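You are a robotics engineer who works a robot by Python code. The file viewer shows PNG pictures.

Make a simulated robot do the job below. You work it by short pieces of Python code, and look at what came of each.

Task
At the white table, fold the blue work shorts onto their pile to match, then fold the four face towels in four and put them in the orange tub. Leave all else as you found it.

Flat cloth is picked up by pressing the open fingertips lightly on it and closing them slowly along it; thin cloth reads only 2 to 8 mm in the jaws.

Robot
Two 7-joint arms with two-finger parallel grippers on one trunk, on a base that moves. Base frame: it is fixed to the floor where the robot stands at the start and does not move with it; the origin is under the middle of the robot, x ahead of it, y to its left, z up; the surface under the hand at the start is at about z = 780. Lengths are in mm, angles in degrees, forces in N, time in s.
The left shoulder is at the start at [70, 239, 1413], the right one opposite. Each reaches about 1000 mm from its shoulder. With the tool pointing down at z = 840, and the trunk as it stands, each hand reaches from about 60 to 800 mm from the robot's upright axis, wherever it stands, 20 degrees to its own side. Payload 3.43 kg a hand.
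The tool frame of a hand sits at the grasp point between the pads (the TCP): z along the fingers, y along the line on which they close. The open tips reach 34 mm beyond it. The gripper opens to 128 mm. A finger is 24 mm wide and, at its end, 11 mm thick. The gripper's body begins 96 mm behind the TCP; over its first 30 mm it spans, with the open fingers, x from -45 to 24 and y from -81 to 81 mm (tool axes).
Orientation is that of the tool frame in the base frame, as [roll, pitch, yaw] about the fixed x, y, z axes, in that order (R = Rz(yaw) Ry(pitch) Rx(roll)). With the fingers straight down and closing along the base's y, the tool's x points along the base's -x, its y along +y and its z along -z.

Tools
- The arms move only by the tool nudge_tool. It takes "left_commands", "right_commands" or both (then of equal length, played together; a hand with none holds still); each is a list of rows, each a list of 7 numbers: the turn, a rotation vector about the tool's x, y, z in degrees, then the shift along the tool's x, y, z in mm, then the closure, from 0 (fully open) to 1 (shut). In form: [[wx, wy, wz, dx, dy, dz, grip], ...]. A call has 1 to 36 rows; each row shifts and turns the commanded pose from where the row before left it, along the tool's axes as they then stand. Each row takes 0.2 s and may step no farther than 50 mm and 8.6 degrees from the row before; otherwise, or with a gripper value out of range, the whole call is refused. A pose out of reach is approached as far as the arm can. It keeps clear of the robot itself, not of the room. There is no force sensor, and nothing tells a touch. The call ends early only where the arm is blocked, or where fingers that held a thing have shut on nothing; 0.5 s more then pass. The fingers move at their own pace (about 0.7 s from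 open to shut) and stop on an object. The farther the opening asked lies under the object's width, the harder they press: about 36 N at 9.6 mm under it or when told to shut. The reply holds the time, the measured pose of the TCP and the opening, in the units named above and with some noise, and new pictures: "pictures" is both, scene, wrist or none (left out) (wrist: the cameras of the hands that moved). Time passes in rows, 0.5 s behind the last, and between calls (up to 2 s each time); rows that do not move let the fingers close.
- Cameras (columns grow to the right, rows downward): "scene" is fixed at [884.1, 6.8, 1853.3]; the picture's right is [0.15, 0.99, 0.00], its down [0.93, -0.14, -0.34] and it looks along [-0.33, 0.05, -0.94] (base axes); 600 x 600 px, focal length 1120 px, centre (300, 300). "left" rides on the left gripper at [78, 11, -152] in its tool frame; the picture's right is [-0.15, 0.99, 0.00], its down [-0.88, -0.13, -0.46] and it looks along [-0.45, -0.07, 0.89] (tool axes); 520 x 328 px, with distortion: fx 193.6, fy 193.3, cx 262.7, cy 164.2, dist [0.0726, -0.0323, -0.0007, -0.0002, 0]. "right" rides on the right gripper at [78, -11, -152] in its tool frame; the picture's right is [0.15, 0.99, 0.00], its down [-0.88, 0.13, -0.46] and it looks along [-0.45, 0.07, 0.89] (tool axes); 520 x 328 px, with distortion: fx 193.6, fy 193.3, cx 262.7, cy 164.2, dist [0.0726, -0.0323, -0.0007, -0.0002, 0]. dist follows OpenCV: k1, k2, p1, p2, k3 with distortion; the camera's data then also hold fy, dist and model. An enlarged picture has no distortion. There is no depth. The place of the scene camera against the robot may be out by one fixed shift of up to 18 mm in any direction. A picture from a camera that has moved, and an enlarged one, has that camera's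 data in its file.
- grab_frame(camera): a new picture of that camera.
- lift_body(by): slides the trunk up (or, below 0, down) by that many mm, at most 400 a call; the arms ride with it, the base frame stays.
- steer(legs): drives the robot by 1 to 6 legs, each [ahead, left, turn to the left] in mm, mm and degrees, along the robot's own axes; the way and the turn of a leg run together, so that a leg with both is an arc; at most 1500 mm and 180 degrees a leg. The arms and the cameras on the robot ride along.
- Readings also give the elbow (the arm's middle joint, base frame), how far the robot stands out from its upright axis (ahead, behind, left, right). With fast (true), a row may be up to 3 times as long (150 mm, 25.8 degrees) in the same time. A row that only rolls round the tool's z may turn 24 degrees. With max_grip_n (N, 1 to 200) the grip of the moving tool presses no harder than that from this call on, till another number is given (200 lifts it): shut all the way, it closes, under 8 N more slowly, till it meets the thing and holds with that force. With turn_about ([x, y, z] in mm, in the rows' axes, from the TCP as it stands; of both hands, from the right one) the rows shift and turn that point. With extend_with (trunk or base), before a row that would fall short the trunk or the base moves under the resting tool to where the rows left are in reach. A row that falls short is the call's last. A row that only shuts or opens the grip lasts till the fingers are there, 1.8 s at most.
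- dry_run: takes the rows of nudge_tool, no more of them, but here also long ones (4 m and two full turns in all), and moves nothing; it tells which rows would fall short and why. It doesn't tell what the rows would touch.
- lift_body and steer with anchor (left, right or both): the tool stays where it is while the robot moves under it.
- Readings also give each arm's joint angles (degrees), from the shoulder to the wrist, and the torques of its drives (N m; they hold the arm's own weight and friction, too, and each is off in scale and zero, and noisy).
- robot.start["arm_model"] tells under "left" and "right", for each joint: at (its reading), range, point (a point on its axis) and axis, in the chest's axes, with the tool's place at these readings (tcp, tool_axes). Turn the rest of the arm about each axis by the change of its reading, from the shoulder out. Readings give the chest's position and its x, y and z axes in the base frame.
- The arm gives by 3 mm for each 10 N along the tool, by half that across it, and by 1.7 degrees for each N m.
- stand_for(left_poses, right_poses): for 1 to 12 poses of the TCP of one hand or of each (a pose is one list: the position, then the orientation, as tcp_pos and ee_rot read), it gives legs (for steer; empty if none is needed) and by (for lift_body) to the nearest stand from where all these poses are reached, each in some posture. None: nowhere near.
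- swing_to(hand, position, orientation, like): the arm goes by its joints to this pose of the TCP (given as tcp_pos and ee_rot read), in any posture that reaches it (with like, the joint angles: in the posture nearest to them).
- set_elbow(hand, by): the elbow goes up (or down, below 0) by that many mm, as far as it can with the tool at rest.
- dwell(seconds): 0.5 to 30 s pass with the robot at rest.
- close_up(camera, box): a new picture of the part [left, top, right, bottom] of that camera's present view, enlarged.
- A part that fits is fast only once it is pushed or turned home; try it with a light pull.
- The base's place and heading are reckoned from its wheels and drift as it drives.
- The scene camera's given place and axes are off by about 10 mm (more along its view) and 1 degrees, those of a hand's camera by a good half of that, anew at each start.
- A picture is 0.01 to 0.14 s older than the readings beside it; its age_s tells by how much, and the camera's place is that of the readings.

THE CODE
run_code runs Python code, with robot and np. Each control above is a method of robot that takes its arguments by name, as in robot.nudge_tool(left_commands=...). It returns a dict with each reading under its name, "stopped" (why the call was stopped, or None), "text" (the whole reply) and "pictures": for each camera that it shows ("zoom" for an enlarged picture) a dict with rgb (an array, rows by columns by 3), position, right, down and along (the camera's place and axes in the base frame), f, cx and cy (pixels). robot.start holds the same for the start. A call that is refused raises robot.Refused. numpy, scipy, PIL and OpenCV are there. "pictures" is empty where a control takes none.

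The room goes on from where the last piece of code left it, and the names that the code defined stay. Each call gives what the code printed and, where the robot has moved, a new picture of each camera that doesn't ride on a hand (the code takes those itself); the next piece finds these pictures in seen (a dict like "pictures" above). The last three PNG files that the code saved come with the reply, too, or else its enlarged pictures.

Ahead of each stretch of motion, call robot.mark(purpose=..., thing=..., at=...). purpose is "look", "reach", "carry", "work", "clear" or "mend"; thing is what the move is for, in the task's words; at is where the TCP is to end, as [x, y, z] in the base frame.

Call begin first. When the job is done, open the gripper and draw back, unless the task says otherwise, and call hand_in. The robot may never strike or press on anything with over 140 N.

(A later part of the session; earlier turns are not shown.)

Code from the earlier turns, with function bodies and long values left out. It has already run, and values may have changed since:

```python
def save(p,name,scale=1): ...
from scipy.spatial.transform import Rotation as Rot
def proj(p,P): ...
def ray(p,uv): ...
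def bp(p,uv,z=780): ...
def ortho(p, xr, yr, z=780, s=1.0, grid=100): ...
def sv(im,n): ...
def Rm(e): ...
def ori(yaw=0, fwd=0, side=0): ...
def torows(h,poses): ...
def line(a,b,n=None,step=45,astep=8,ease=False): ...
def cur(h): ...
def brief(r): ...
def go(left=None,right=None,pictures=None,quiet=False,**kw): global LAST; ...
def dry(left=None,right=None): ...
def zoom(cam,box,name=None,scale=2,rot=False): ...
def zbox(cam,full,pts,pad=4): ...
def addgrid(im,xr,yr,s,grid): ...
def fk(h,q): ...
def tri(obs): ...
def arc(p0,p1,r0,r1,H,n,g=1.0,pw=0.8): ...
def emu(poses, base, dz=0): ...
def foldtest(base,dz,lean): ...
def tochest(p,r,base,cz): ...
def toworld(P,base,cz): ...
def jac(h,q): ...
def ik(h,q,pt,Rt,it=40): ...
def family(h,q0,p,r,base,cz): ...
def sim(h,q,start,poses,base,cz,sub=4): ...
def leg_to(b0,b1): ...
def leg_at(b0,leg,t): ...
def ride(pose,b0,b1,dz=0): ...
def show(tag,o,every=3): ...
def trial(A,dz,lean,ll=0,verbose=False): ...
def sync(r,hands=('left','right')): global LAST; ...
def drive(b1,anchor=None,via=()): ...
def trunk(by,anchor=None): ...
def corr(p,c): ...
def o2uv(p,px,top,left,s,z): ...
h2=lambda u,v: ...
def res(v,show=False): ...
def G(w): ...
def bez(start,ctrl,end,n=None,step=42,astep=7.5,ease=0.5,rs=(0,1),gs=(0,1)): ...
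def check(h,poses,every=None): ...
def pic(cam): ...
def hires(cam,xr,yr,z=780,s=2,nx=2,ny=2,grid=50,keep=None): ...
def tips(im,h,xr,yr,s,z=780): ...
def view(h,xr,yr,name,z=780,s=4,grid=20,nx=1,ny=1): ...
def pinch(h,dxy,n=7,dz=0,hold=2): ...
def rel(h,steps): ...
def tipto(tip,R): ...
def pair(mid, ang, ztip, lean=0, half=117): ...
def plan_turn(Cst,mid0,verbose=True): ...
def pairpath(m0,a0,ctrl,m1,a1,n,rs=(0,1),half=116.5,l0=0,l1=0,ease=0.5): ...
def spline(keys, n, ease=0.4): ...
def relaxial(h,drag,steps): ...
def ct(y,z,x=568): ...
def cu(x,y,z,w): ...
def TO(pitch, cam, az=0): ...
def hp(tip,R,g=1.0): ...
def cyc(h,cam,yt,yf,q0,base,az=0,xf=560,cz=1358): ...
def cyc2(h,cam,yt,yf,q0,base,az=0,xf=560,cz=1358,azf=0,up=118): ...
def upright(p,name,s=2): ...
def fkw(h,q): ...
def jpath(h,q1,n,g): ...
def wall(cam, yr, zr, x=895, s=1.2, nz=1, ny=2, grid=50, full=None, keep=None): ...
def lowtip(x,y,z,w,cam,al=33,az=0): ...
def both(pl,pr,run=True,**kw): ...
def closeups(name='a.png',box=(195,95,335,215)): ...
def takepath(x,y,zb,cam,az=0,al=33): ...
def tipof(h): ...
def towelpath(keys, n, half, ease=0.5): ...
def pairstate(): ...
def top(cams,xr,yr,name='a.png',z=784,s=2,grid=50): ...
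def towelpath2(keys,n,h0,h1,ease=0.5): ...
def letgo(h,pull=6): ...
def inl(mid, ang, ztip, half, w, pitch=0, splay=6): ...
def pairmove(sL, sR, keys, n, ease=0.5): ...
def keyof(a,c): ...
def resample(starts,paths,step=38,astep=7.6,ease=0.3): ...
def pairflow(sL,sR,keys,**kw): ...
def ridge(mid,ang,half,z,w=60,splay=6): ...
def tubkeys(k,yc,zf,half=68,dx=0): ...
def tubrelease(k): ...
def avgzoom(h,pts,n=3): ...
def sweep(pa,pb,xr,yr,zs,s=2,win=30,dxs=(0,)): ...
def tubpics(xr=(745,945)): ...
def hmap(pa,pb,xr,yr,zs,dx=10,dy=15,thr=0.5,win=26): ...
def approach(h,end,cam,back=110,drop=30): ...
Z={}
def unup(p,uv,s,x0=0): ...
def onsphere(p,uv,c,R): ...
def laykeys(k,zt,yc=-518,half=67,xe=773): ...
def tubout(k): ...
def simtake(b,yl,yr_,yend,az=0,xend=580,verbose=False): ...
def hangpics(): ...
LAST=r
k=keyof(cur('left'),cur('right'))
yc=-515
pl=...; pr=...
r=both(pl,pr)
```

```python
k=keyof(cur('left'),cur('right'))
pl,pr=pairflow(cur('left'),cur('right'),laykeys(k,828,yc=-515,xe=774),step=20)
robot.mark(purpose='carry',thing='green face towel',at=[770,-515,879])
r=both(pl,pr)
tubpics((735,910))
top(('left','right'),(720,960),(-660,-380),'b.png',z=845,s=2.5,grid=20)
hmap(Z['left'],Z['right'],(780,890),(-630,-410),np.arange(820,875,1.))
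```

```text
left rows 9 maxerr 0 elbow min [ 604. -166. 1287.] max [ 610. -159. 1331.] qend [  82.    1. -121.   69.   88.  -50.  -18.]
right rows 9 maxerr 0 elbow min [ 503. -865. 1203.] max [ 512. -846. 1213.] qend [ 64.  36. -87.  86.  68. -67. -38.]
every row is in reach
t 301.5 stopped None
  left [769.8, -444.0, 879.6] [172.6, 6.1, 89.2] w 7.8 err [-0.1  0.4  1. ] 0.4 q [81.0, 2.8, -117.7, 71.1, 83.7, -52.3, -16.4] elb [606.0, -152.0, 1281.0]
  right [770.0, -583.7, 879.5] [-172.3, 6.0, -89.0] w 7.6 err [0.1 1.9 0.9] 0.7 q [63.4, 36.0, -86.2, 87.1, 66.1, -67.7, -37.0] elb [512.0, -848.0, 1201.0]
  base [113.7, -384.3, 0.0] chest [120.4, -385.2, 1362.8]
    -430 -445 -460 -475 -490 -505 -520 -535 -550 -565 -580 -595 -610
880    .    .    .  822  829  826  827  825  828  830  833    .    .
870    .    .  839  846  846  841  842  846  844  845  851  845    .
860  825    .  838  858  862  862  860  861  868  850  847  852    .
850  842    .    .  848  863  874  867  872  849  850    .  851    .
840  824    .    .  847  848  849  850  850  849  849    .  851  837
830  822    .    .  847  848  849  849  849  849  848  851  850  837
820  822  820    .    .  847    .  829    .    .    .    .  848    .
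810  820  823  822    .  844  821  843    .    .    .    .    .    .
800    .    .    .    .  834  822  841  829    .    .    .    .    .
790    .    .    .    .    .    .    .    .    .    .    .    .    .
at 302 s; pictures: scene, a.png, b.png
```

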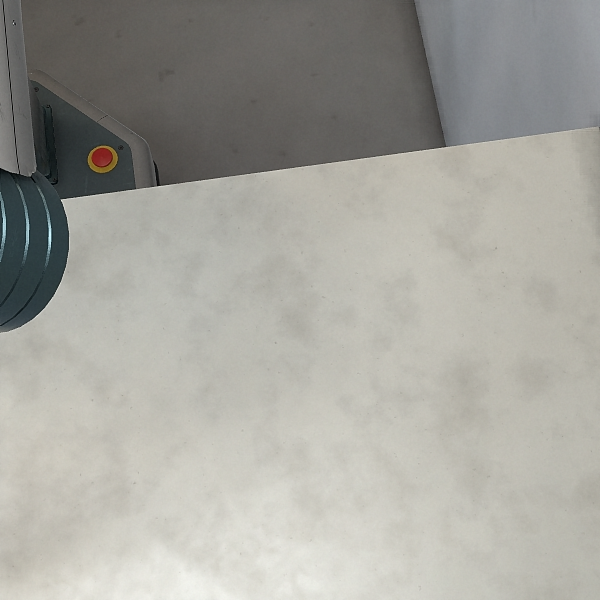

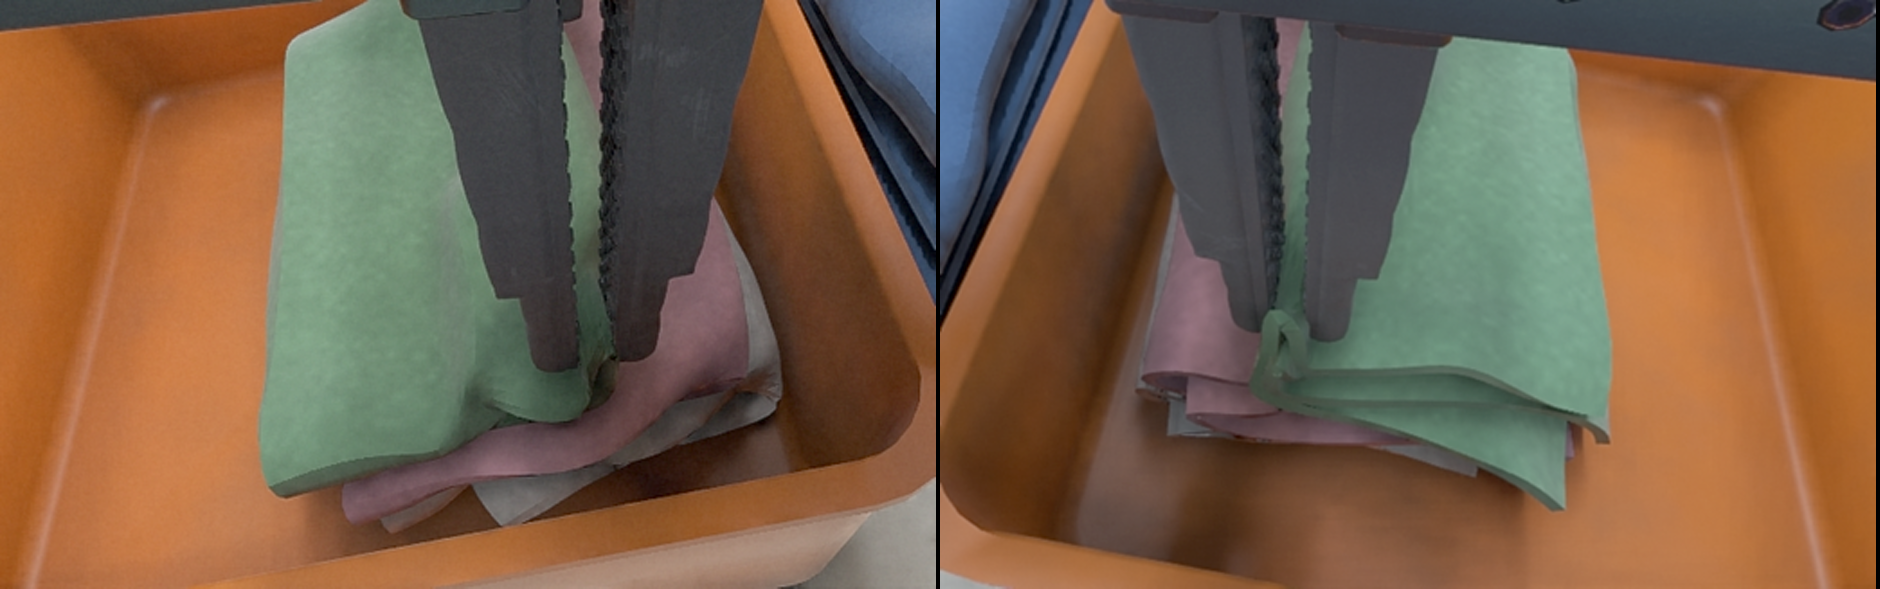

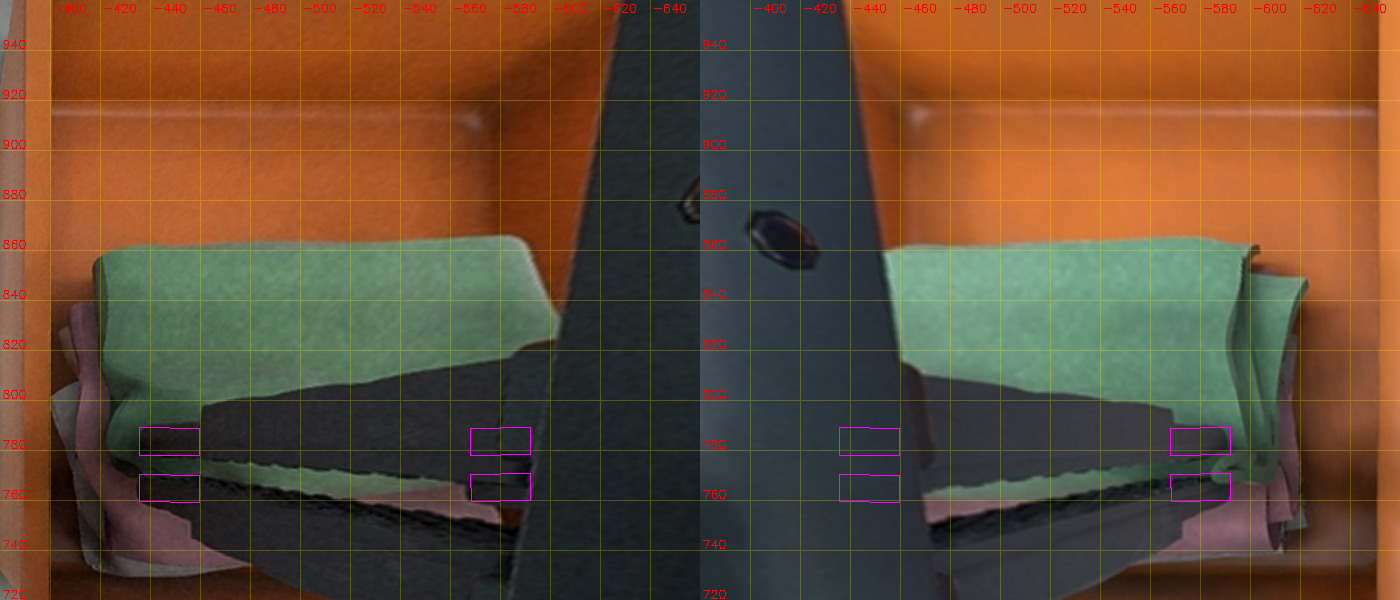

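```python
k=keyof(cur('left'),cur('right'))
robot.mark(purpose='clear',thing='green face towel',at=[735,-467,1018])
r=both(*tubout(k))
tubpics((725,900))
top(('left','right'),(710,950),(-660,-380),'b.png',z=848,s=2.5,grid=20)
```

```text
left rows 10 maxerr 0 elbow min [ 603. -155. 1279.] max [ 611. -107. 1376.] qend [  94.    9. -127.  114.   30.  -77.   38.]
right rows 10 maxerr 0 elbow min [ 481. -893. 1201.] max [ 511. -848. 1230.] qend [ 61.  42. -88. 124.  15. -81.  -4.]
every row is in reach
t 304.5 stopped None
  left [734.6, -382.6, 1017.5] [131.8, 1.5, 88.3] w 46.2 err [-0.1  1.2 -0.2] 0.3 q [94.4, 8.7, -127.4, 115.0, 29.6, -77.7, 38.1] elb [612.0, -105.0, 1376.0]
  right [734.4, -548.9, 1018.0] [-131.9, 1.3, -88.6] w 46.2 err [-0.3  1.3  0.3] 0.1 q [62.7, 42.1, -88.9, 125.1, 15.3, -81.6, -2.7] elb [487.0, -886.0, 1207.0]
  base [113.7, -384.3, 0.0] chest [119.8, -385.0, 1361.9]
at 304 s; pictures: scene, a.png, b.png
```

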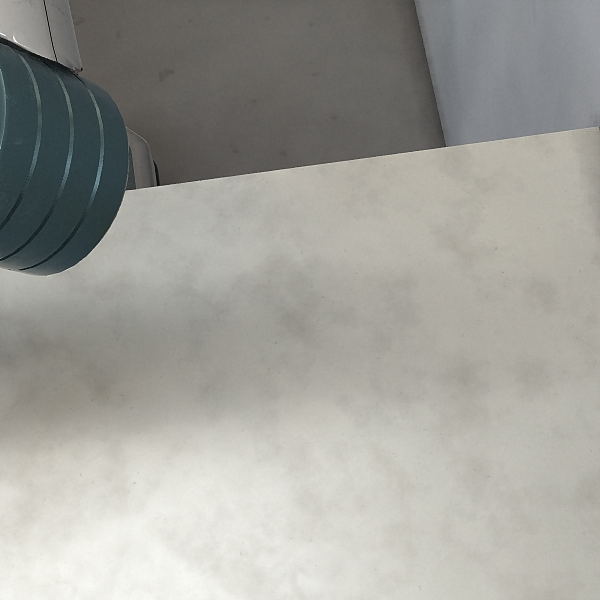

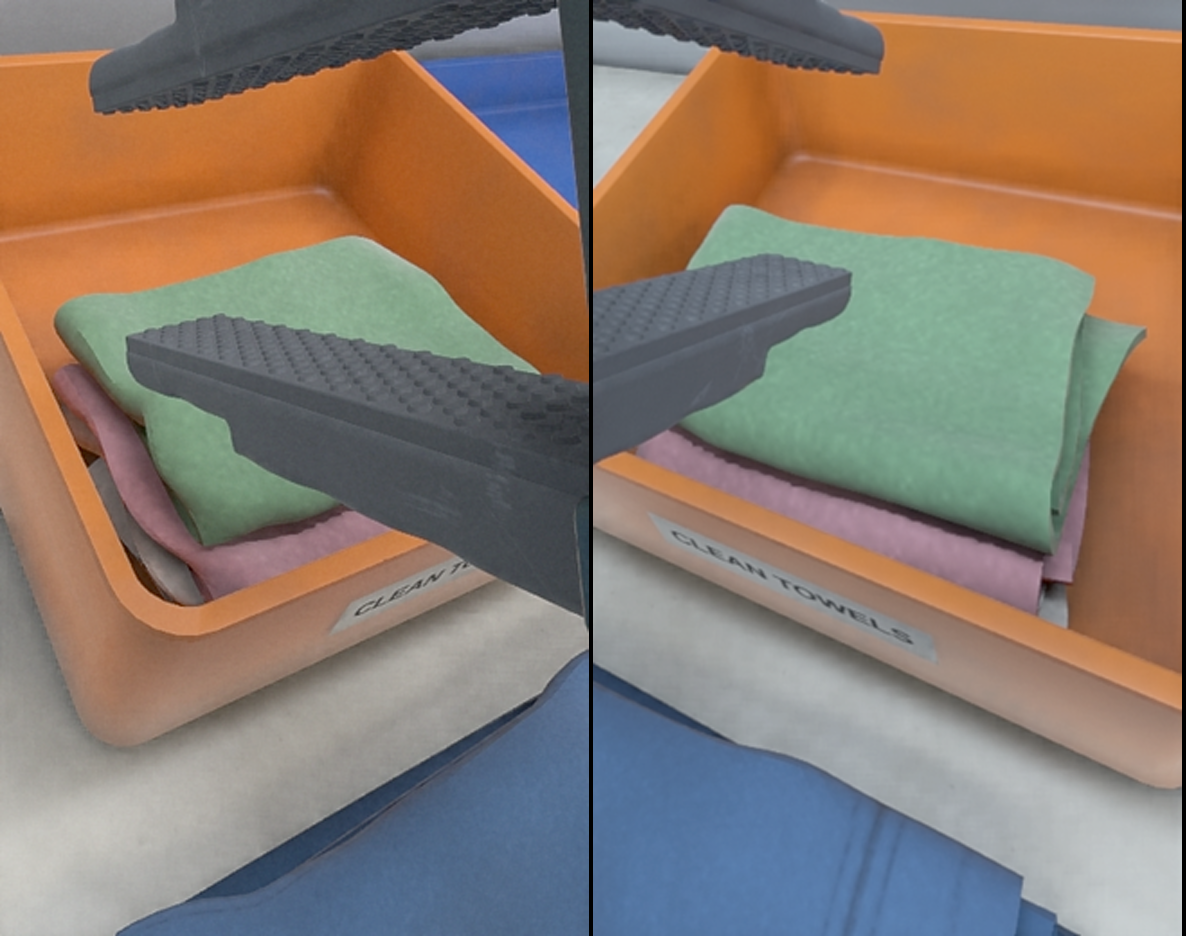

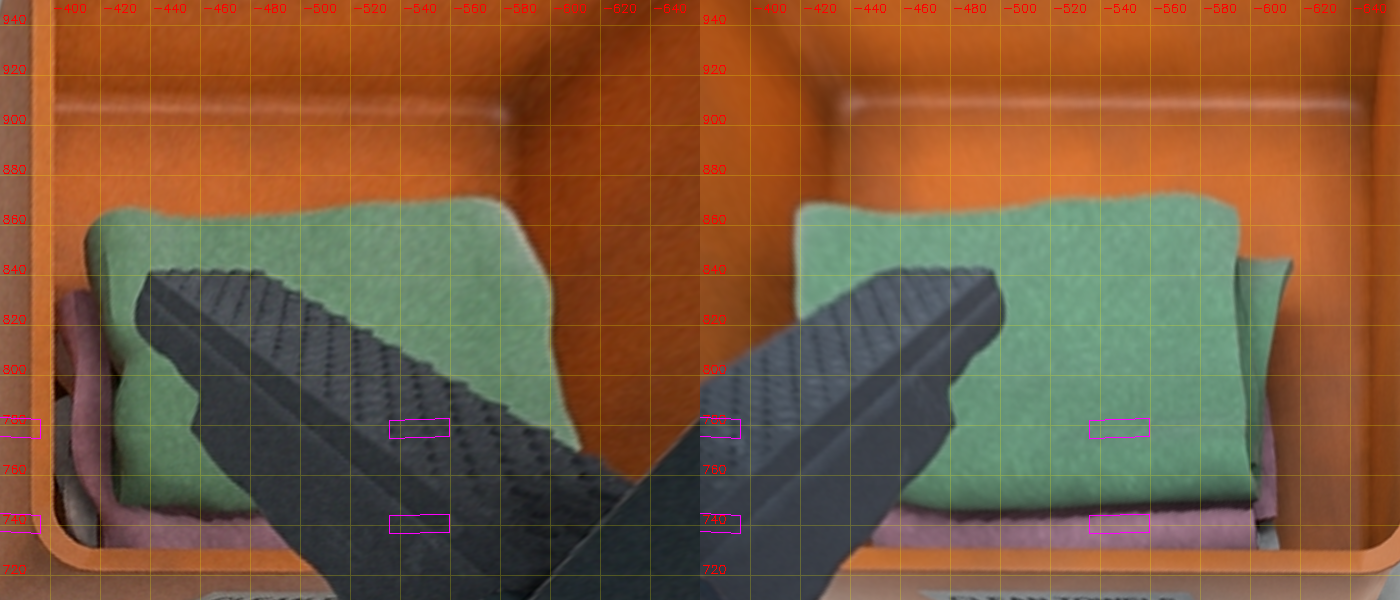

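```python
S=pic('scene')
print('wall-floor',bp(S,(415,0),0).round(),bp(S,(445,147),0).round(),'table corner',bp(S,(599,127),780).round())
z=robot.close_up(camera='scene',box=[500,90,600,190])['pictures']['zoom']; sv(z['rgb'],'a.png')
def simtake2(b,yl,yr_,aL,aR,keys,verbose=False,xg=903):
    b0=LAST['robot x, y, heading']; cz=LAST['chest position'][2]; y=(yl+yr_)/2; half=(yl-yr_)/2; res=[]
    for h,yy,cam,az in(('left',yl,1,aL),('right',yr_,-1,aR)):
        s=ride(cur(h),b0,b); d=Rot.from_euler('z',az,degrees=True).apply([1,0,0]); o_=np.array([xg,yy,0])-31*d
        e=lowtip(o_[0],o_[1],1092,50,cam,az=az)
        T=[]
        for k in spline([[xg+12,y,1137,123,0,1,0]]+keys,19,0.5):
            u=Rot.from_euler('z',k[4],degrees=True).apply([0,half*cam,0]); T.append(hp(k[:3]+u,TO(k[3],cam,k[4]+az*k[5])))
        P=bez(s,[e[0]-110*d+[0,0,-30]],e,n=15)+takepath(xg,yy,1113,cam,az)+T
        o=sim(h,np.array(LAST[h+'_joint angles']),s,P,b,cz,sub=2); E=np.array([x[2][3] for x in o])
        camy=max((p+R.apply([108,0,-152]))[1] for p,R,g in P)
        print(h,'maxerr',round(max(x[1] for x in o)),'elb y max',E[:,1].max().round(),'at',E[:,1].argmax(),'pre',E[14].round(),'camy',round(camy),'q4min',min(x[0][3] for x in o).round(),'qend',o[-1][0].round())
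        if verbose:
            for i in range(0,len(o),4): print(i,o[i][0].round(),round(o[i][1]),o[i][2][3].round())
for b in[(130,-200,25),(150,-220,30),(170,-200,35),(130,-240,25)]:
    print(b); hd=b[2]; Q=Rot.from_euler('z',hd,degrees=True); e=Q.apply([540,0,0])+[b[0],b[1],0]
    simtake2(b,322,128,22,22,[[835,205,1150,108,4,0.9,0],[745,160,1205,80,12,0.6,0],[670,100,1265,50,20,0.3,0],[e[0],e[1],1290,30,hd,0,0]])
```

```text
wall-floor [-370.  421.   -0.] [-46. 419.   0.] table corner [343. 415. 780.]
(130, -200, 25)
left maxerr 0 elb y max 356.0 at 34 pre [ 442.  255. 1232.] camy 369 q4min 40.0 qend [ 142.   25. -121.  129.   93.  -62.    8.]
right maxerr 0 elb y max -247.0 at 22 pre [ 632. -274. 1125.] camy -26 q4min 58.0 qend [  94.   27.  -64.  129.   79. -115.    5.]
(150, -220, 30)
left maxerr 0 elb y max 343.0 at 34 pre [ 432.  241. 1226.] camy 369 q4min 35.0 qend [ 145.   23. -125.  129.   94.  -57.    8.]
right maxerr 0 elb y max -253.0 at 22 pre [ 666. -274. 1126.] camy -26 q4min 64.0 qend [  93.   27.  -63.  129.   79. -115.    5.]
(170, -200, 35)
left maxerr 0 elb y max 352.0 at 34 pre [ 433.  252. 1225.] camy 369 q4min 37.0 qend [ 142.   25. -121.  129.   93.  -61.    8.]
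right maxerr 185 elb y max -128.0 at 37 pre [ 710. -268. 1125.] camy -26 q4min 76.0 qend [  30.  -14.  -19.  138.  -22. -114.  -87.]
(130, -240, 25)
left maxerr 0 elb y max 334.0 at 33 pre [ 432.  229. 1226.] camy 369 q4min 33.0 qend [ 148.   21. -129.  129.   95.  -53.    7.]
right maxerr 0 elb y max -239.0 at 22 pre [ 617. -271. 1128.] camy -26 q4min 47.0 qend [  93.   27.  -63.  129.   79. -115.    5.]
at 304 s; pictures: a.png
```

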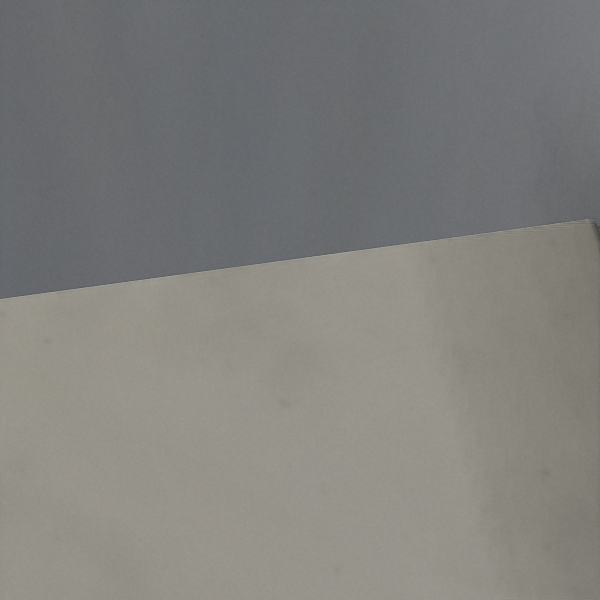

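```python
Q0={'left':np.array([68,25,-121,75,-56,-94,50.]),'right':np.array([57,6.4,-98.6,62.6,-66.5,-84,35.])}
def pullposes(start,keys,half,az,cam,n=19):
    T=[]
    for k in spline([start]+keys,n,0.5):
        u=Rot.from_euler('z',k[4],degrees=True).apply([0,half*cam,0])+[0,0,cam*k[6]/2]; T.append(hp(k[:3]+u,TO(k[3],cam,k[4]+az*k[5])))
    return T
def simtake3(b,yl,yr_,aL,aR,keys,verbose=False,xg=903):
    cz=LAST['chest position'][2]; y=(yl+yr_)/2; half=(yl-yr_)/2
    for h,yy,cam,az in(('left',yl,1,aL),('right',yr_,-1,aR)):
        tp=takepath(xg,yy,1113,cam,az); P=[tp[0]]*3+tp+pullposes([xg+12,y,1137,123,0,1,0],keys,half,az,cam)
        o=sim(h,Q0[h],tp[0],P,b,cz,sub=3)[2:]; E=np.array([x[2][3] for x in o])
        camy=max((p+R.apply([108,0,-152]))[1] for p,R,g in P)
        print(' ',h,'maxerr',round(max(x[1] for x in o)),'elb y max',E[:,1].max().round(),'at',E[:,1].argmax(),'pre',E[0].round(),'camy',round(camy),'q4min',min(x[0][3] for x in o).round(),'qend',o[-1][0].round())
        if verbose:
            for i in range(0,len(o),3): print(i,o[i][0].round(),round(o[i][1]),o[i][2][3].round())
for b in[(130,-240,25),(150,-280,25),(130,-260,20),(150,-260,30)]:
  for side in(0,-60):
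    print(b,side); hd=b[2]; Q=Rot.from_euler('z',hd,degrees=True); e=Q.apply([560,side,0])+[b[0],b[1],0]; y=225; d=e[1]-y
    simtake3(b,322,128,20,20,[[840,y+d*0.13,1150,108,4,0.9,0],[760,y+d*0.42,1200,80,10,0.6,0],[695,y+d*0.75,1255,50,16,0.3,0],[e[0],e[1],1285,30,hd,0,0]]); print('  end',e.round())
```

```text
(130, -240, 25) 0
  left maxerr 0 elb y max 376.0 at 20 pre [ 407.  235. 1185.] camy 375 q4min 33.0 qend [121.  31. -98. 127.  86. -83.   6.]
  right maxerr 0 elb y max -235.0 at 8 pre [ 605. -251. 1126.] camy -22 q4min 45.0 qend [  91.   27.  -63.  127.   76. -115.    1.]
  end [638.  -3.   0.]
(130, -240, 25) -60
  left maxerr 0 elb y max 367.0 at 19 pre [ 407.  235. 1185.] camy 375 q4min 33.0 qend [115.  23. -91. 122.  84. -90.   9.]
  right maxerr 0 elb y max -235.0 at 8 pre [ 605. -251. 1126.] camy -22 q4min 45.0 qend [  89.   35.  -59.  130.   77. -115.   -5.]
  end [663. -58.   0.]
(150, -280, 25) 0
  left maxerr 0 elb y max 349.0 at 19 pre [ 412.  219. 1189.] camy 375 q4min 34.0 qend [ 124.   31. -102.  127.   87.  -80.    6.]
  right maxerr 160 elb y max -204.0 at 23 pre [ 597. -249. 1126.] camy -22 q4min 36.0 qend [  33.  -22.  -15.  133.  -32. -114.  -97.]
  end [658. -43.   0.]
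(150, -280, 25) -60
  left maxerr 0 elb y max 342.0 at 19 pre [ 412.  219. 1189.] camy 375 q4min 34.0 qend [118.  22. -95. 122.  86. -86.  10.]
  right maxerr 168 elb y max -222.0 at 23 pre [ 597. -249. 1126.] camy -22 q4min 36.0 qend [  33.  -20.   -7.  135.  -31. -113. -104.]
  end [683. -98.   0.]
(130, -260, 20) 0
  left maxerr 0 elb y max 362.0 at 19 pre [ 415.  242. 1195.] camy 375 q4min 40.0 qend [118.  31. -95. 127.  85. -87.   5.]
  right maxerr 0 elb y max -200.0 at 8 pre [ 557. -232. 1132.] camy -22 q4min 22.0 qend [  91.   27.  -63.  127.   76. -115.    1.]
  end [656. -68.   0.]
(130, -260, 20) -60
  left maxerr 0 elb y max 352.0 at 18 pre [ 415.  242. 1195.] camy 375 q4min 40.0 qend [112.  23. -88. 122.  83. -93.   9.]
  right maxerr 0 elb y max -200.0 at 8 pre [ 557. -232. 1132.] camy -22 q4min 22.0 qend [  89.   35.  -59.  130.   77. -115.   -5.]
  end [ 677. -125.    0.]
(150, -260, 30) 0
  left maxerr 0 elb y max 362.0 at 20 pre [ 404.  209. 1179.] camy 375 q4min 24.0 qend [ 127.   30. -106.  127.   88.  -76.    6.]
  right maxerr 166 elb y max -163.0 at 23 pre [ 639. -259. 1122.] camy -22 q4min 53.0 qend [  32.  -21.  -16.  133.  -31. -113.  -96.]
  end [635.  20.   0.]
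(150, -260, 30) -60
  left maxerr 0 elb y max 355.0 at 20 pre [ 404.  209. 1179.] camy 375 q4min 24.0 qend [121.  22. -99. 122.  87. -82.  10.]
  right maxerr 163 elb y max -164.0 at 23 pre [ 639. -259. 1122.] camy -22 q4min 53.0 qend [  34.  -22.   -6.  135.  -33. -113. -107.]
  end [665. -32.   0.]
at 304 s; pictures: none, as the robot has not moved
```

```python
print([bp(S,uv,z).round() for z in(250,350) for uv in((47,143),(202,123))])
print(LAST['text'][:1500])
def simsplit(b,b2,yl,yr_,az,K1,xg=903,verbose=False):
    cz=LAST['chest position'][2]; y=(yl+yr_)/2; half=(yl-yr_)/2
    e=K1[-1]; m=ride((np.array(e[:3],float),Rot.identity(),1),b,b2)[0]; da=b2[2]-b[2]; s2=[*m,e[3],e[4]+da,e[5],0]; print(' after drive',np.round(s2))
    K2=[[m[0]-85,m[1]+(b2[1]+5-m[1])*0.45,1245,64,s2[4]*0.5,e[5]*0.5,0],[m[0]-150,m[1]+(b2[1]+5-m[1])*0.8,1275,45,s2[4]*0.2,e[5]*0.2,0],[b2[0]+537,b2[1]+5,1290,30,0,0,0]]
    for h,yy,cam in(('left',yl,1),('right',yr_,-1)):
        tp=takepath(xg,yy,1113,cam,az); P=[tp[0]]*3+tp+pullposes([xg+12,y,1137,123,0,1,0],K1,half,az,cam,8)
        o=sim(h,Q0[h],tp[0],P,b,cz,sub=3)[2:]; E=np.array([x[2][3] for x in o])
        P2=pullposes(s2,K2,half,az,cam,12); o2=sim(h,o[-1][0],ride(P[-1],b,b2),P2,b2,cz,sub=3); E2=np.array([x[2][3] for x in o2])
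        print(' ',h,'err',round(max(x[1] for x in o)),round(max(x[1] for x in o2)),'elb y',E[:,1].max().round(),E2[:,1].max().round(),'q4min',min(x[0][3] for x in o).round(),'q mid',o[-1][0].round(),'qend',o2[-1][0].round())
simsplit((130,-240,25),(45,-175,0),322,128,20,[[865,210,1160,112,3,0.95,0],[810,175,1210,92,10,0.7,0]])
simsplit((130,-240,25),(20,-175,0),322,128,20,[[870,212,1160,112,3,0.95,0],[825,185,1215,92,10,0.7,0]])
```

```text
[array([ -19., -267.,  250.]), array([-20., -17., 250.]), array([  37., -250.,  350.]), array([ 36., -15., 350.])]
time: 304.5
left_tcp_pos: [734.6, -382.6, 1017.5]
left_ee_rot: [131.8, 1.5, 88.3]
left_width: 46.2
left_joint angles: [94.4, 8.7, -127.4, 115.0, 29.6, -77.7, 38.1]
left_joint torques: [25.16, -0.03, 9.71, 1.77, -0.75, -0.21, -0.07]
left_elbow: [612.0, -105.0, 1376.0]
right_tcp_pos: [734.4, -548.9, 1018.0]
right_ee_rot: [-131.9, 1.3, -88.6]
right_width: 46.2
right_joint angles: [62.7, 42.1, -88.9, 125.1, 15.3, -81.6, -2.7]
right_joint torques: [22.24, 3.14, 8.42, 4.31, -0.72, 0.05, -0.14]
right_elbow: [487.0, -886.0, 1207.0]
left joints allow a turn about the tool's z of: [230.0, -230.0]
right joints allow a turn about the tool's z of: [250.0, -220.0]
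trunk travel left (down, up): [-843.0, 97.0]
robot x, y, heading: [113.7, -384.3, 0.0]
stands out: [670.0, 300.0, 360.0, 570.0]
chest position: [119.8, -385.0, 1361.9]
chest axes: [[1.0, 0.0006, -0.0042], [-0.0006, 1.0, 0.0009], [0.0042, -0.0009, 1.0]]
 after drive [ 8.37e+02 -8.60e+01  1.21e+03  9.20e+01 -1.50e+01  1.00e+00  0.00e+00]
  left err 0 0 elb y 368.0 302.0 q4min 33.0 q mid [  90.   36. -117.  109.  -18.  -76.   27.] qend [121.  32. -96. 130.  87. -85.   8.]
  right err 0 0 elb y -235.0 -517.0 q4min 45.0 q mid [ 64.  17. -84. 107. -26. -88.  -5.] qend [  94.   26.  -64.  129.   80. -115.    6.]
 after drive [ 8.290e+02 -8.400e+01  1.215e+03  9.200e+01 -1.500e+01  1.000e+00
  0.000e+00]
  left err 0 0 elb y 366.0 298.0 q4min 33.0 q mid [  91.   36. -117.  106.  -17.  -73.   27.] qend [123.  32. -98. 130.  88. -83.   8.]
  right err 0 0 elb y -235.0 -513.0 q4min 45.0 q mid [ 66.  17. -84. 104. -25. -86.  -4.] qend [  94.   26.  -64.  129.   80. -115.    6.]
at 304 s; pictures: none, as the robot has not moved
```

```python
import itertools,time
def evalstand(b,az=20,yl=320,yr_=128,xg=903,ext=640,pe=62,side=0):
    cz=LAST['chest position'][2]; y=(yl+yr_)/2; half=(yl-yr_)/2; hd=b[2]
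    e=Rot.from_euler('z',hd,degrees=True).apply([ext,side,0])+[b[0],b[1],0]; d=e[:2]-[xg+12,y]
    K=[[xg+12+d[0]*0.33,y+d[1]*0.25,1160,114,hd*0.2,0.9,0],[xg+12+d[0]*0.68,y+d[1]*0.65,1205,92,hd*0.6,0.5,0],[e[0],e[1],1250,pe,hd,0,0]]
    out=[]
    for h,yy,cam in(('left',yl,1),('right',yr_,-1)):
        tp=takepath(xg,yy,1113,cam,az); P=[tp[0]]*3+tp[3::3]+pullposes([xg+12,y,1137,123,0,1,0],K,half,az,cam,12)
        o=sim(h,Q0[h],tp[0],P,b,cz,sub=2)[2:]; E=np.array([x[2][3] for x in o]); Q=np.array([x[0] for x in o])
        out+=[round(max(x[1] for x in o)),round(Q[:,3].min()),round(Q[:,5].min()),round(Q[:,1].min()),round(E[:,1].max())]
    return out,e[:2].round()
t=time.time()
for b in itertools.product((150,185),(-290,-320),(20,25,30)):
    print(b,evalstand(b))
print(time.time()-t)
```

```text
(150, -290, 20) ([0, 44, -100, 23, 303, 4, 14, -114, -23, -198], array([751., -71.]))
(150, -290, 25) ([0, 33, -100, 13, 308, 0, 32, -114, -11, -226], array([730., -20.]))
(150, -290, 30) ([3, 7, -100, -1, 316, 0, 44, -114, -2, -241], array([704.,  30.]))
(150, -320, 20) ([0, 37, -99, 22, 279, 42, 17, -115, -23, -228], array([ 751., -101.]))
(150, -320, 25) ([0, 20, -100, 11, 284, 7, 9, -112, -23, -195], array([730., -50.]))
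(150, -320, 30) ([13, 13, -99, 3, 287, 0, 30, -114, -9, -227], array([704.,  -0.]))
(185, -290, 20) ([0, 56, -100, 28, 308, 0, 31, -115, -17, -229], array([786., -71.]))
(185, -290, 25) ([0, 48, -100, 21, 313, 0, 43, -114, -8, -245], array([765., -20.]))
(185, -290, 30) ([0, 39, -100, 12, 318, 0, 51, -114, 0, -252], array([739.,  30.]))
(185, -320, 20) ([0, 50, -99, 28, 284, 72, 22, -109, -20, -242], array([ 786., -101.]))
(185, -320, 25) ([0, 42, -99, 20, 288, 0, 28, -115, -16, -229], array([765., -50.]))
(185, -320, 30) ([0, 30, -99, 11, 291, 0, 41, -115, -6, -245], array([739.,  -0.]))
0.863875150680542
at 304 s; pictures: none, as the robot has not moved
```

```python
print(evalstand((170,-285,26),pe=68))
robot.mark(purpose='reach',thing='yellow face towel',at=[765,-85,1018])
drive((170,-285,26))
a=wall('left',(60,440),(1070,1290),x=904,s=2,ny=1); b=wall('right',(60,440),(1070,1290),x=904,s=2,ny=1)
sv(np.hstack([a,b]),'a.png')
sv(np.hstack([upright(pic('left'),None,1.5),upright(pic('right'),None,1.5)]),'b.png')
```

```text
([0, 42, -103, 16, 316, 0, 43, -112, -6, -243], array([745.,  -4.]))
t 306.7 stopped None
  left [729.9, -12.1, 1017.4] [132.0, 1.4, 114.0] w 46.2 err [0. 0. 0.] 0.0 q [94.5, 8.7, -127.3, 115.0, 30.0, -77.7, 38.0] elb [499.0, 185.0, 1376.0]
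  right [802.3, -161.9, 1017.9] [-132.0, 1.2, -62.9] w 46.2 err [0. 0. 0.] 0.0 q [62.7, 42.1, -88.9, 125.1, 15.4, -81.6, -2.7] elb [724.0, -574.0, 1207.0]
  base [173.6, -282.6, 25.8] chest [177.3, -279.8, 1361.9]
at 307 s; pictures: scene, a.png, b.png
```

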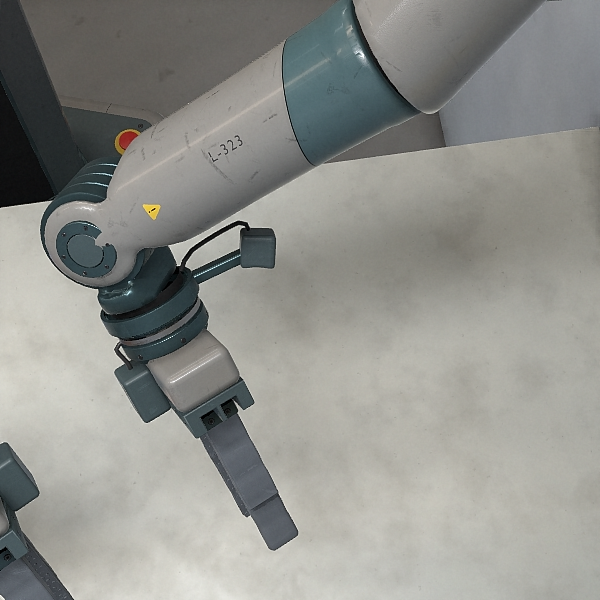

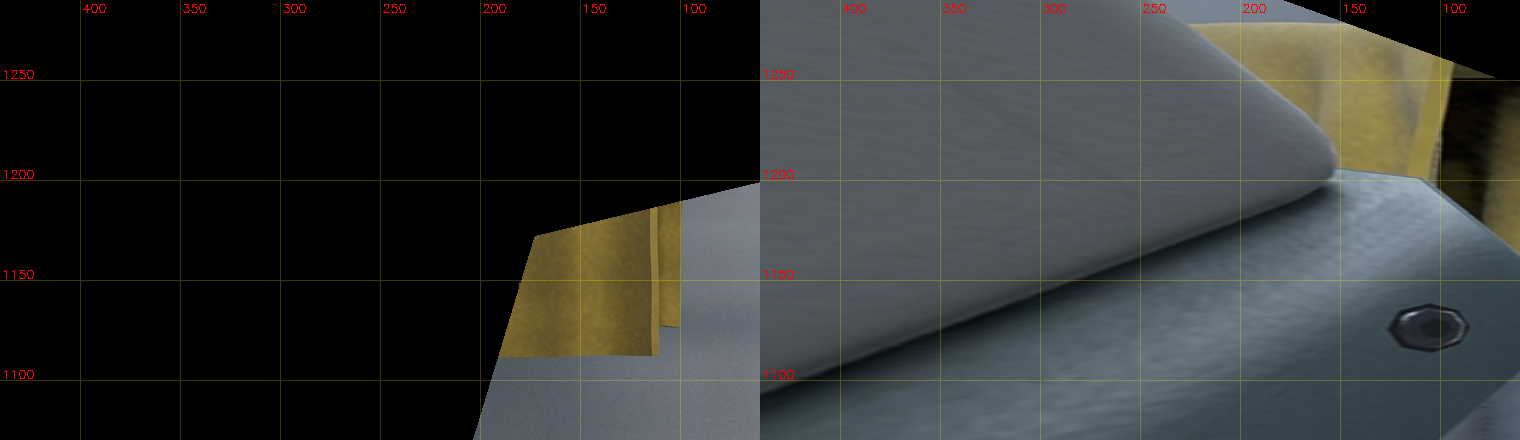

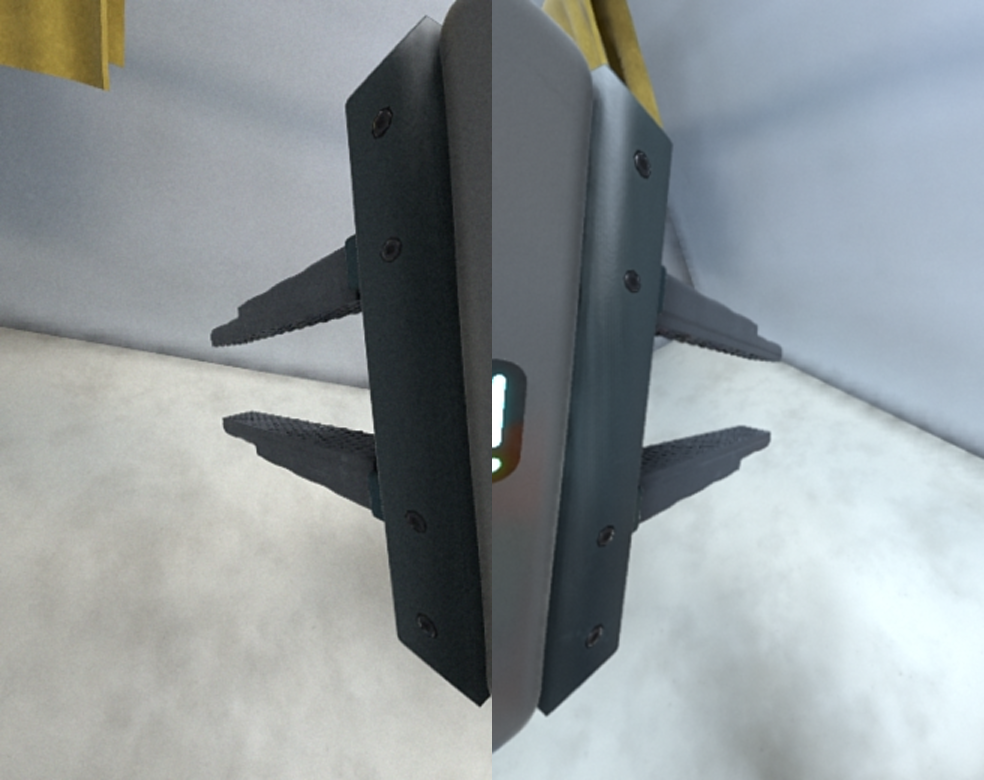

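```python
az=20; d=Rot.from_euler('z',az,degrees=True).apply([1,0,0])
def pre(x,y,z,cam,az,back=33):
    d=Rot.from_euler('z',az,degrees=True).apply([1,0,0]); o=np.array([x,y,0])-back*d; return lowtip(o[0],o[1],z,50,cam,az=az)
eL=pre(904,324,1088,1,az); eR=pre(904,131,1092,-1,az)
pl=bez(cur('left'),[eL[0]-130*d+[20,-50,-35]],eL,n=16); pr=bez(cur('right'),[eR[0]-130*d+[20,-50,-35]],eR,n=16)
for h,P_ in(('left',pl),('right',pr)):
    o=check(h,P_)
    for i in range(0,len(o),2): print(i,o[i][0].round(),round(o[i][1]),o[i][2][3].round(),P_[i][0].round())
print(dry(pl,pr)['text'])
```

```text
left rows 16 maxerr 0 elbow min [ 431.  191. 1234.] max [ 495.  265. 1372.] qend [  76.   16. -145.   58.  -40.  -93.   75.]
0 [  94.   10. -129.  116.   26.  -79.   39.] 0 [ 495.  191. 1372.] [ 730.    0. 1020.]
2 [  93.   13. -132.  117.   16.  -82.   42.] 0 [ 482.  210. 1365.] [ 731.   35. 1026.]
4 [  92.   16. -137.  116.    3.  -86.   45.] 0 [ 466.  231. 1355.] [ 736.   80. 1035.]
6 [  90.   19. -142.  112.  -11.  -89.   49.] 0 [ 449.  251. 1341.] [ 744.  130. 1045.]
8 [  88.   21. -145.  104.  -22.  -91.   54.] 0 [ 436.  263. 1325.] [ 759.  180. 1056.]
10 [  85.   22. -147.   93.  -31.  -93.   60.] 0 [ 431.  265. 1304.] [ 779.  226. 1068.]
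12 [  82.   20. -147.   79.  -37.  -94.   66.] 0 [ 433.  256. 1277.] [ 802.  264. 1079.]
14 [  78.   18. -146.   64.  -39.  -93.   72.] 0 [ 440.  238. 1248.] [ 825.  290. 1087.]
right rows 16 maxerr 0 elbow min [ 634. -563. 1125.] max [ 724. -261. 1198.] qend [  58.   -4. -104.   55.  -58.  -92.   31.]
0 [ 62.  40. -90. 125.  11. -83.  -1.] 0 [ 724. -563. 1198.] [ 798. -152. 1020.]
2 [ 60.  36. -91. 124.   1. -88.   1.] 0 [ 721. -532. 1177.] [ 788. -124. 1027.]
4 [ 58.  30. -94. 121. -12. -92.   3.] 0 [ 714. -490. 1155.] [ 779.  -87. 1037.]
6 [ 57.  23. -97. 114. -25. -95.   5.] 0 [ 704. -442. 1137.] [ 773.  -44. 1048.]
8 [  57.   16. -100.  103.  -36.  -96.    8.] 0 [ 691. -395. 1128.] [7.760e+02 1.000e+00 1.061e+03]
10 [  57.   10. -102.   90.  -45.  -95.   13.] 0 [ 677. -350. 1125.] [ 788.   42. 1073.]
12 [  57.    4. -103.   76.  -52.  -94.   20.] 0 [ 661. -310. 1126.] [ 807.   75. 1084.]
14 [  58.   -1. -104.   61.  -57.  -93.   27.] 0 [ 643. -275. 1128.] [ 826.   98. 1092.]
every row is in reach
every row is in reach
at 307 s; pictures: scene
```

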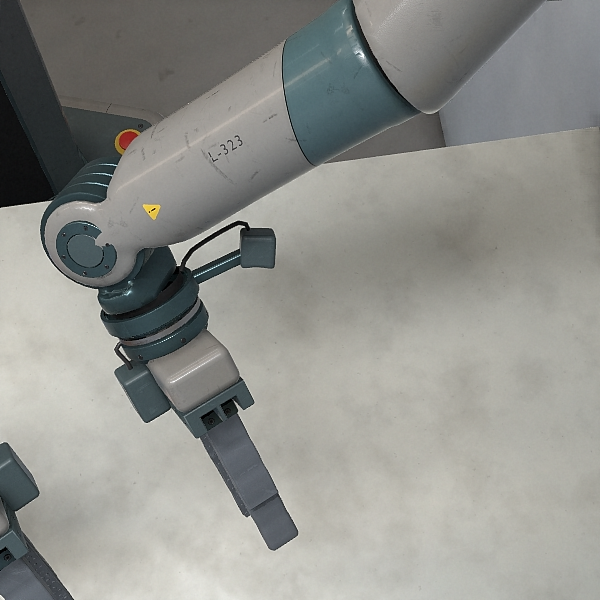

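```python
robot.mark(purpose='reach',thing='yellow face towel',at=[float(v) for v in eL[0]])
r=go(pl,pr)
P=closeups('a.png',box=(150,50,380,260))
a=wall('left',(70,390),(1070,1250),x=904,s=2,ny=2); b=wall('right',(70,390),(1070,1250),x=904,s=2,ny=2)
sv(np.hstack([a,b]),'b.png'); print(P['left']['position'],P['right']['position'])
```

```text
t 311.3 stopped None
  left [833.4, 297.7, 1090.5] [57.0, 0.1, 109.8] w 49.1 err [-0.  -0.6  0.1] 0.2 q [69.1, 23.3, -123.2, 58.7, -58.2, -84.2, 66.6] elb [403.0, 255.0, 1202.0]
  right [832.9, 103.8, 1095.2] [-57.0, -0.1, -69.9] w 49.1 err [-0.5 -1.5  0.8] 0.1 q [57.7, -2.9, -103.7, 56.5, -59.2, -92.2, 30.1] elb [636.0, -266.0, 1129.0]
  base [173.6, -282.7, 25.7] chest [176.6, -278.1, 1362.7]
[ 687.1486274   329.43261081 1018.62373583] [ 732.15001072  -11.70177959 1024.10071366]
at 311 s; pictures: scene, a.png, b.png
```

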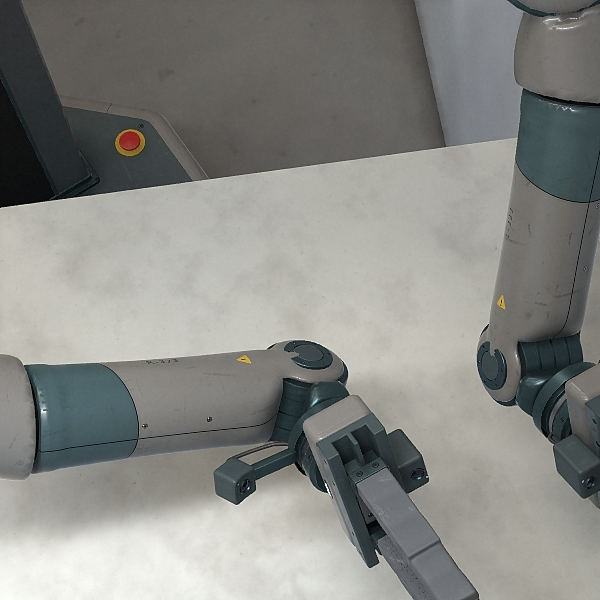

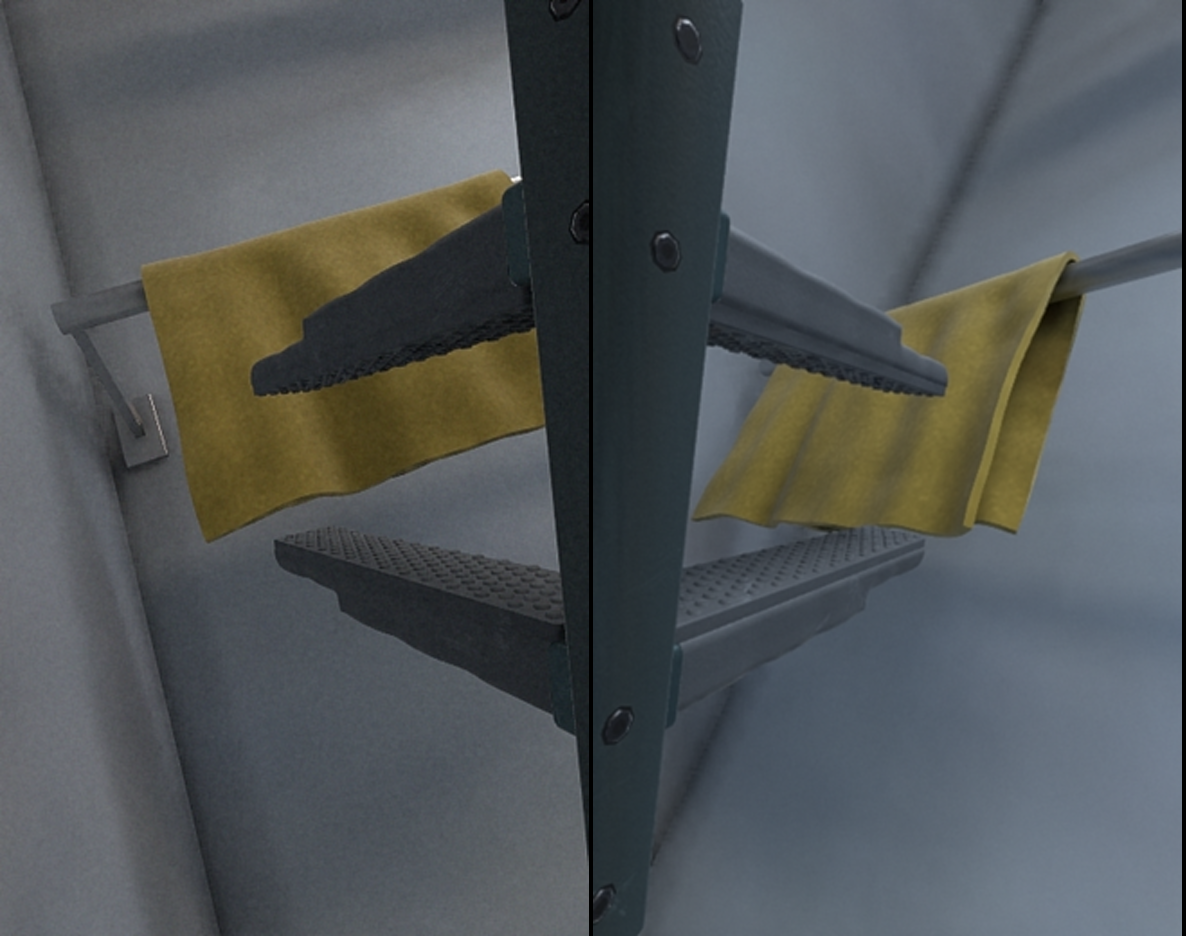

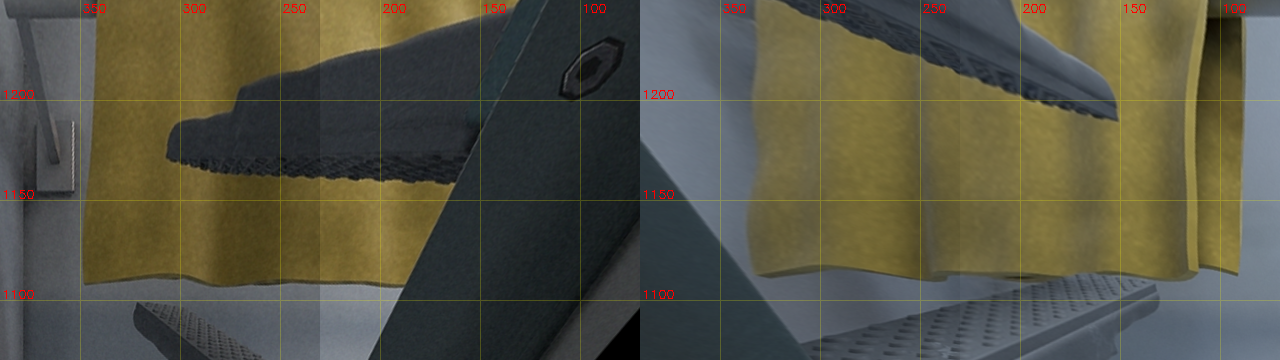

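```python
tl=takepath(906.5,323,1110,1,az); tr=takepath(905.5,127,1111,-1,az)
pl=line(cur('left'),tl[0],n=2)+tl[1:]; pr=line(cur('right'),tr[0],n=2)+tr[1:]
print(max((p+R.apply([108,0,-152]))[1] for p,R,g in pl))
robot.mark(purpose='reach',thing='yellow face towel',at=[float(v) for v in pl[-1][0]])
r=both(pl,pr)
P=closeups('a.png')
```

```text
375.7361531502021
left rows 11 maxerr 0 elbow min [ 412.  211. 1193.] max [ 439.  242. 1204.] qend [  69.   16. -122.   41.  -57.  -75.   75.]
right rows 11 maxerr 0 elbow min [ 628. -257. 1131.] max [ 636. -237. 1150.] qend [  60.   -7. -102.   43.  -57.  -84.   37.]
every row is in reach
t 314.5 stopped None
  left [891.2, 317.0, 1115.2] [57.1, 0.1, 110.0] w 4.6 err [ 0.3 -0.3  0.4] 0.1 q [69.2, 16.9, -120.7, 42.9, -58.2, -75.1, 73.4] elb [435.0, 219.0, 1199.0]
  right [889.6, 120.4, 1116.1] [-57.0, -0.2, -70.0] w 4.3 err [-0.3 -0.9  0.3] 0.2 q [60.1, -5.7, -101.3, 45.0, -58.5, -84.3, 36.1] elb [634.0, -244.0, 1147.0]
  base [173.6, -282.7, 25.7] chest [177.0, -278.0, 1362.7]
at 315 s; pictures: scene, a.png
```

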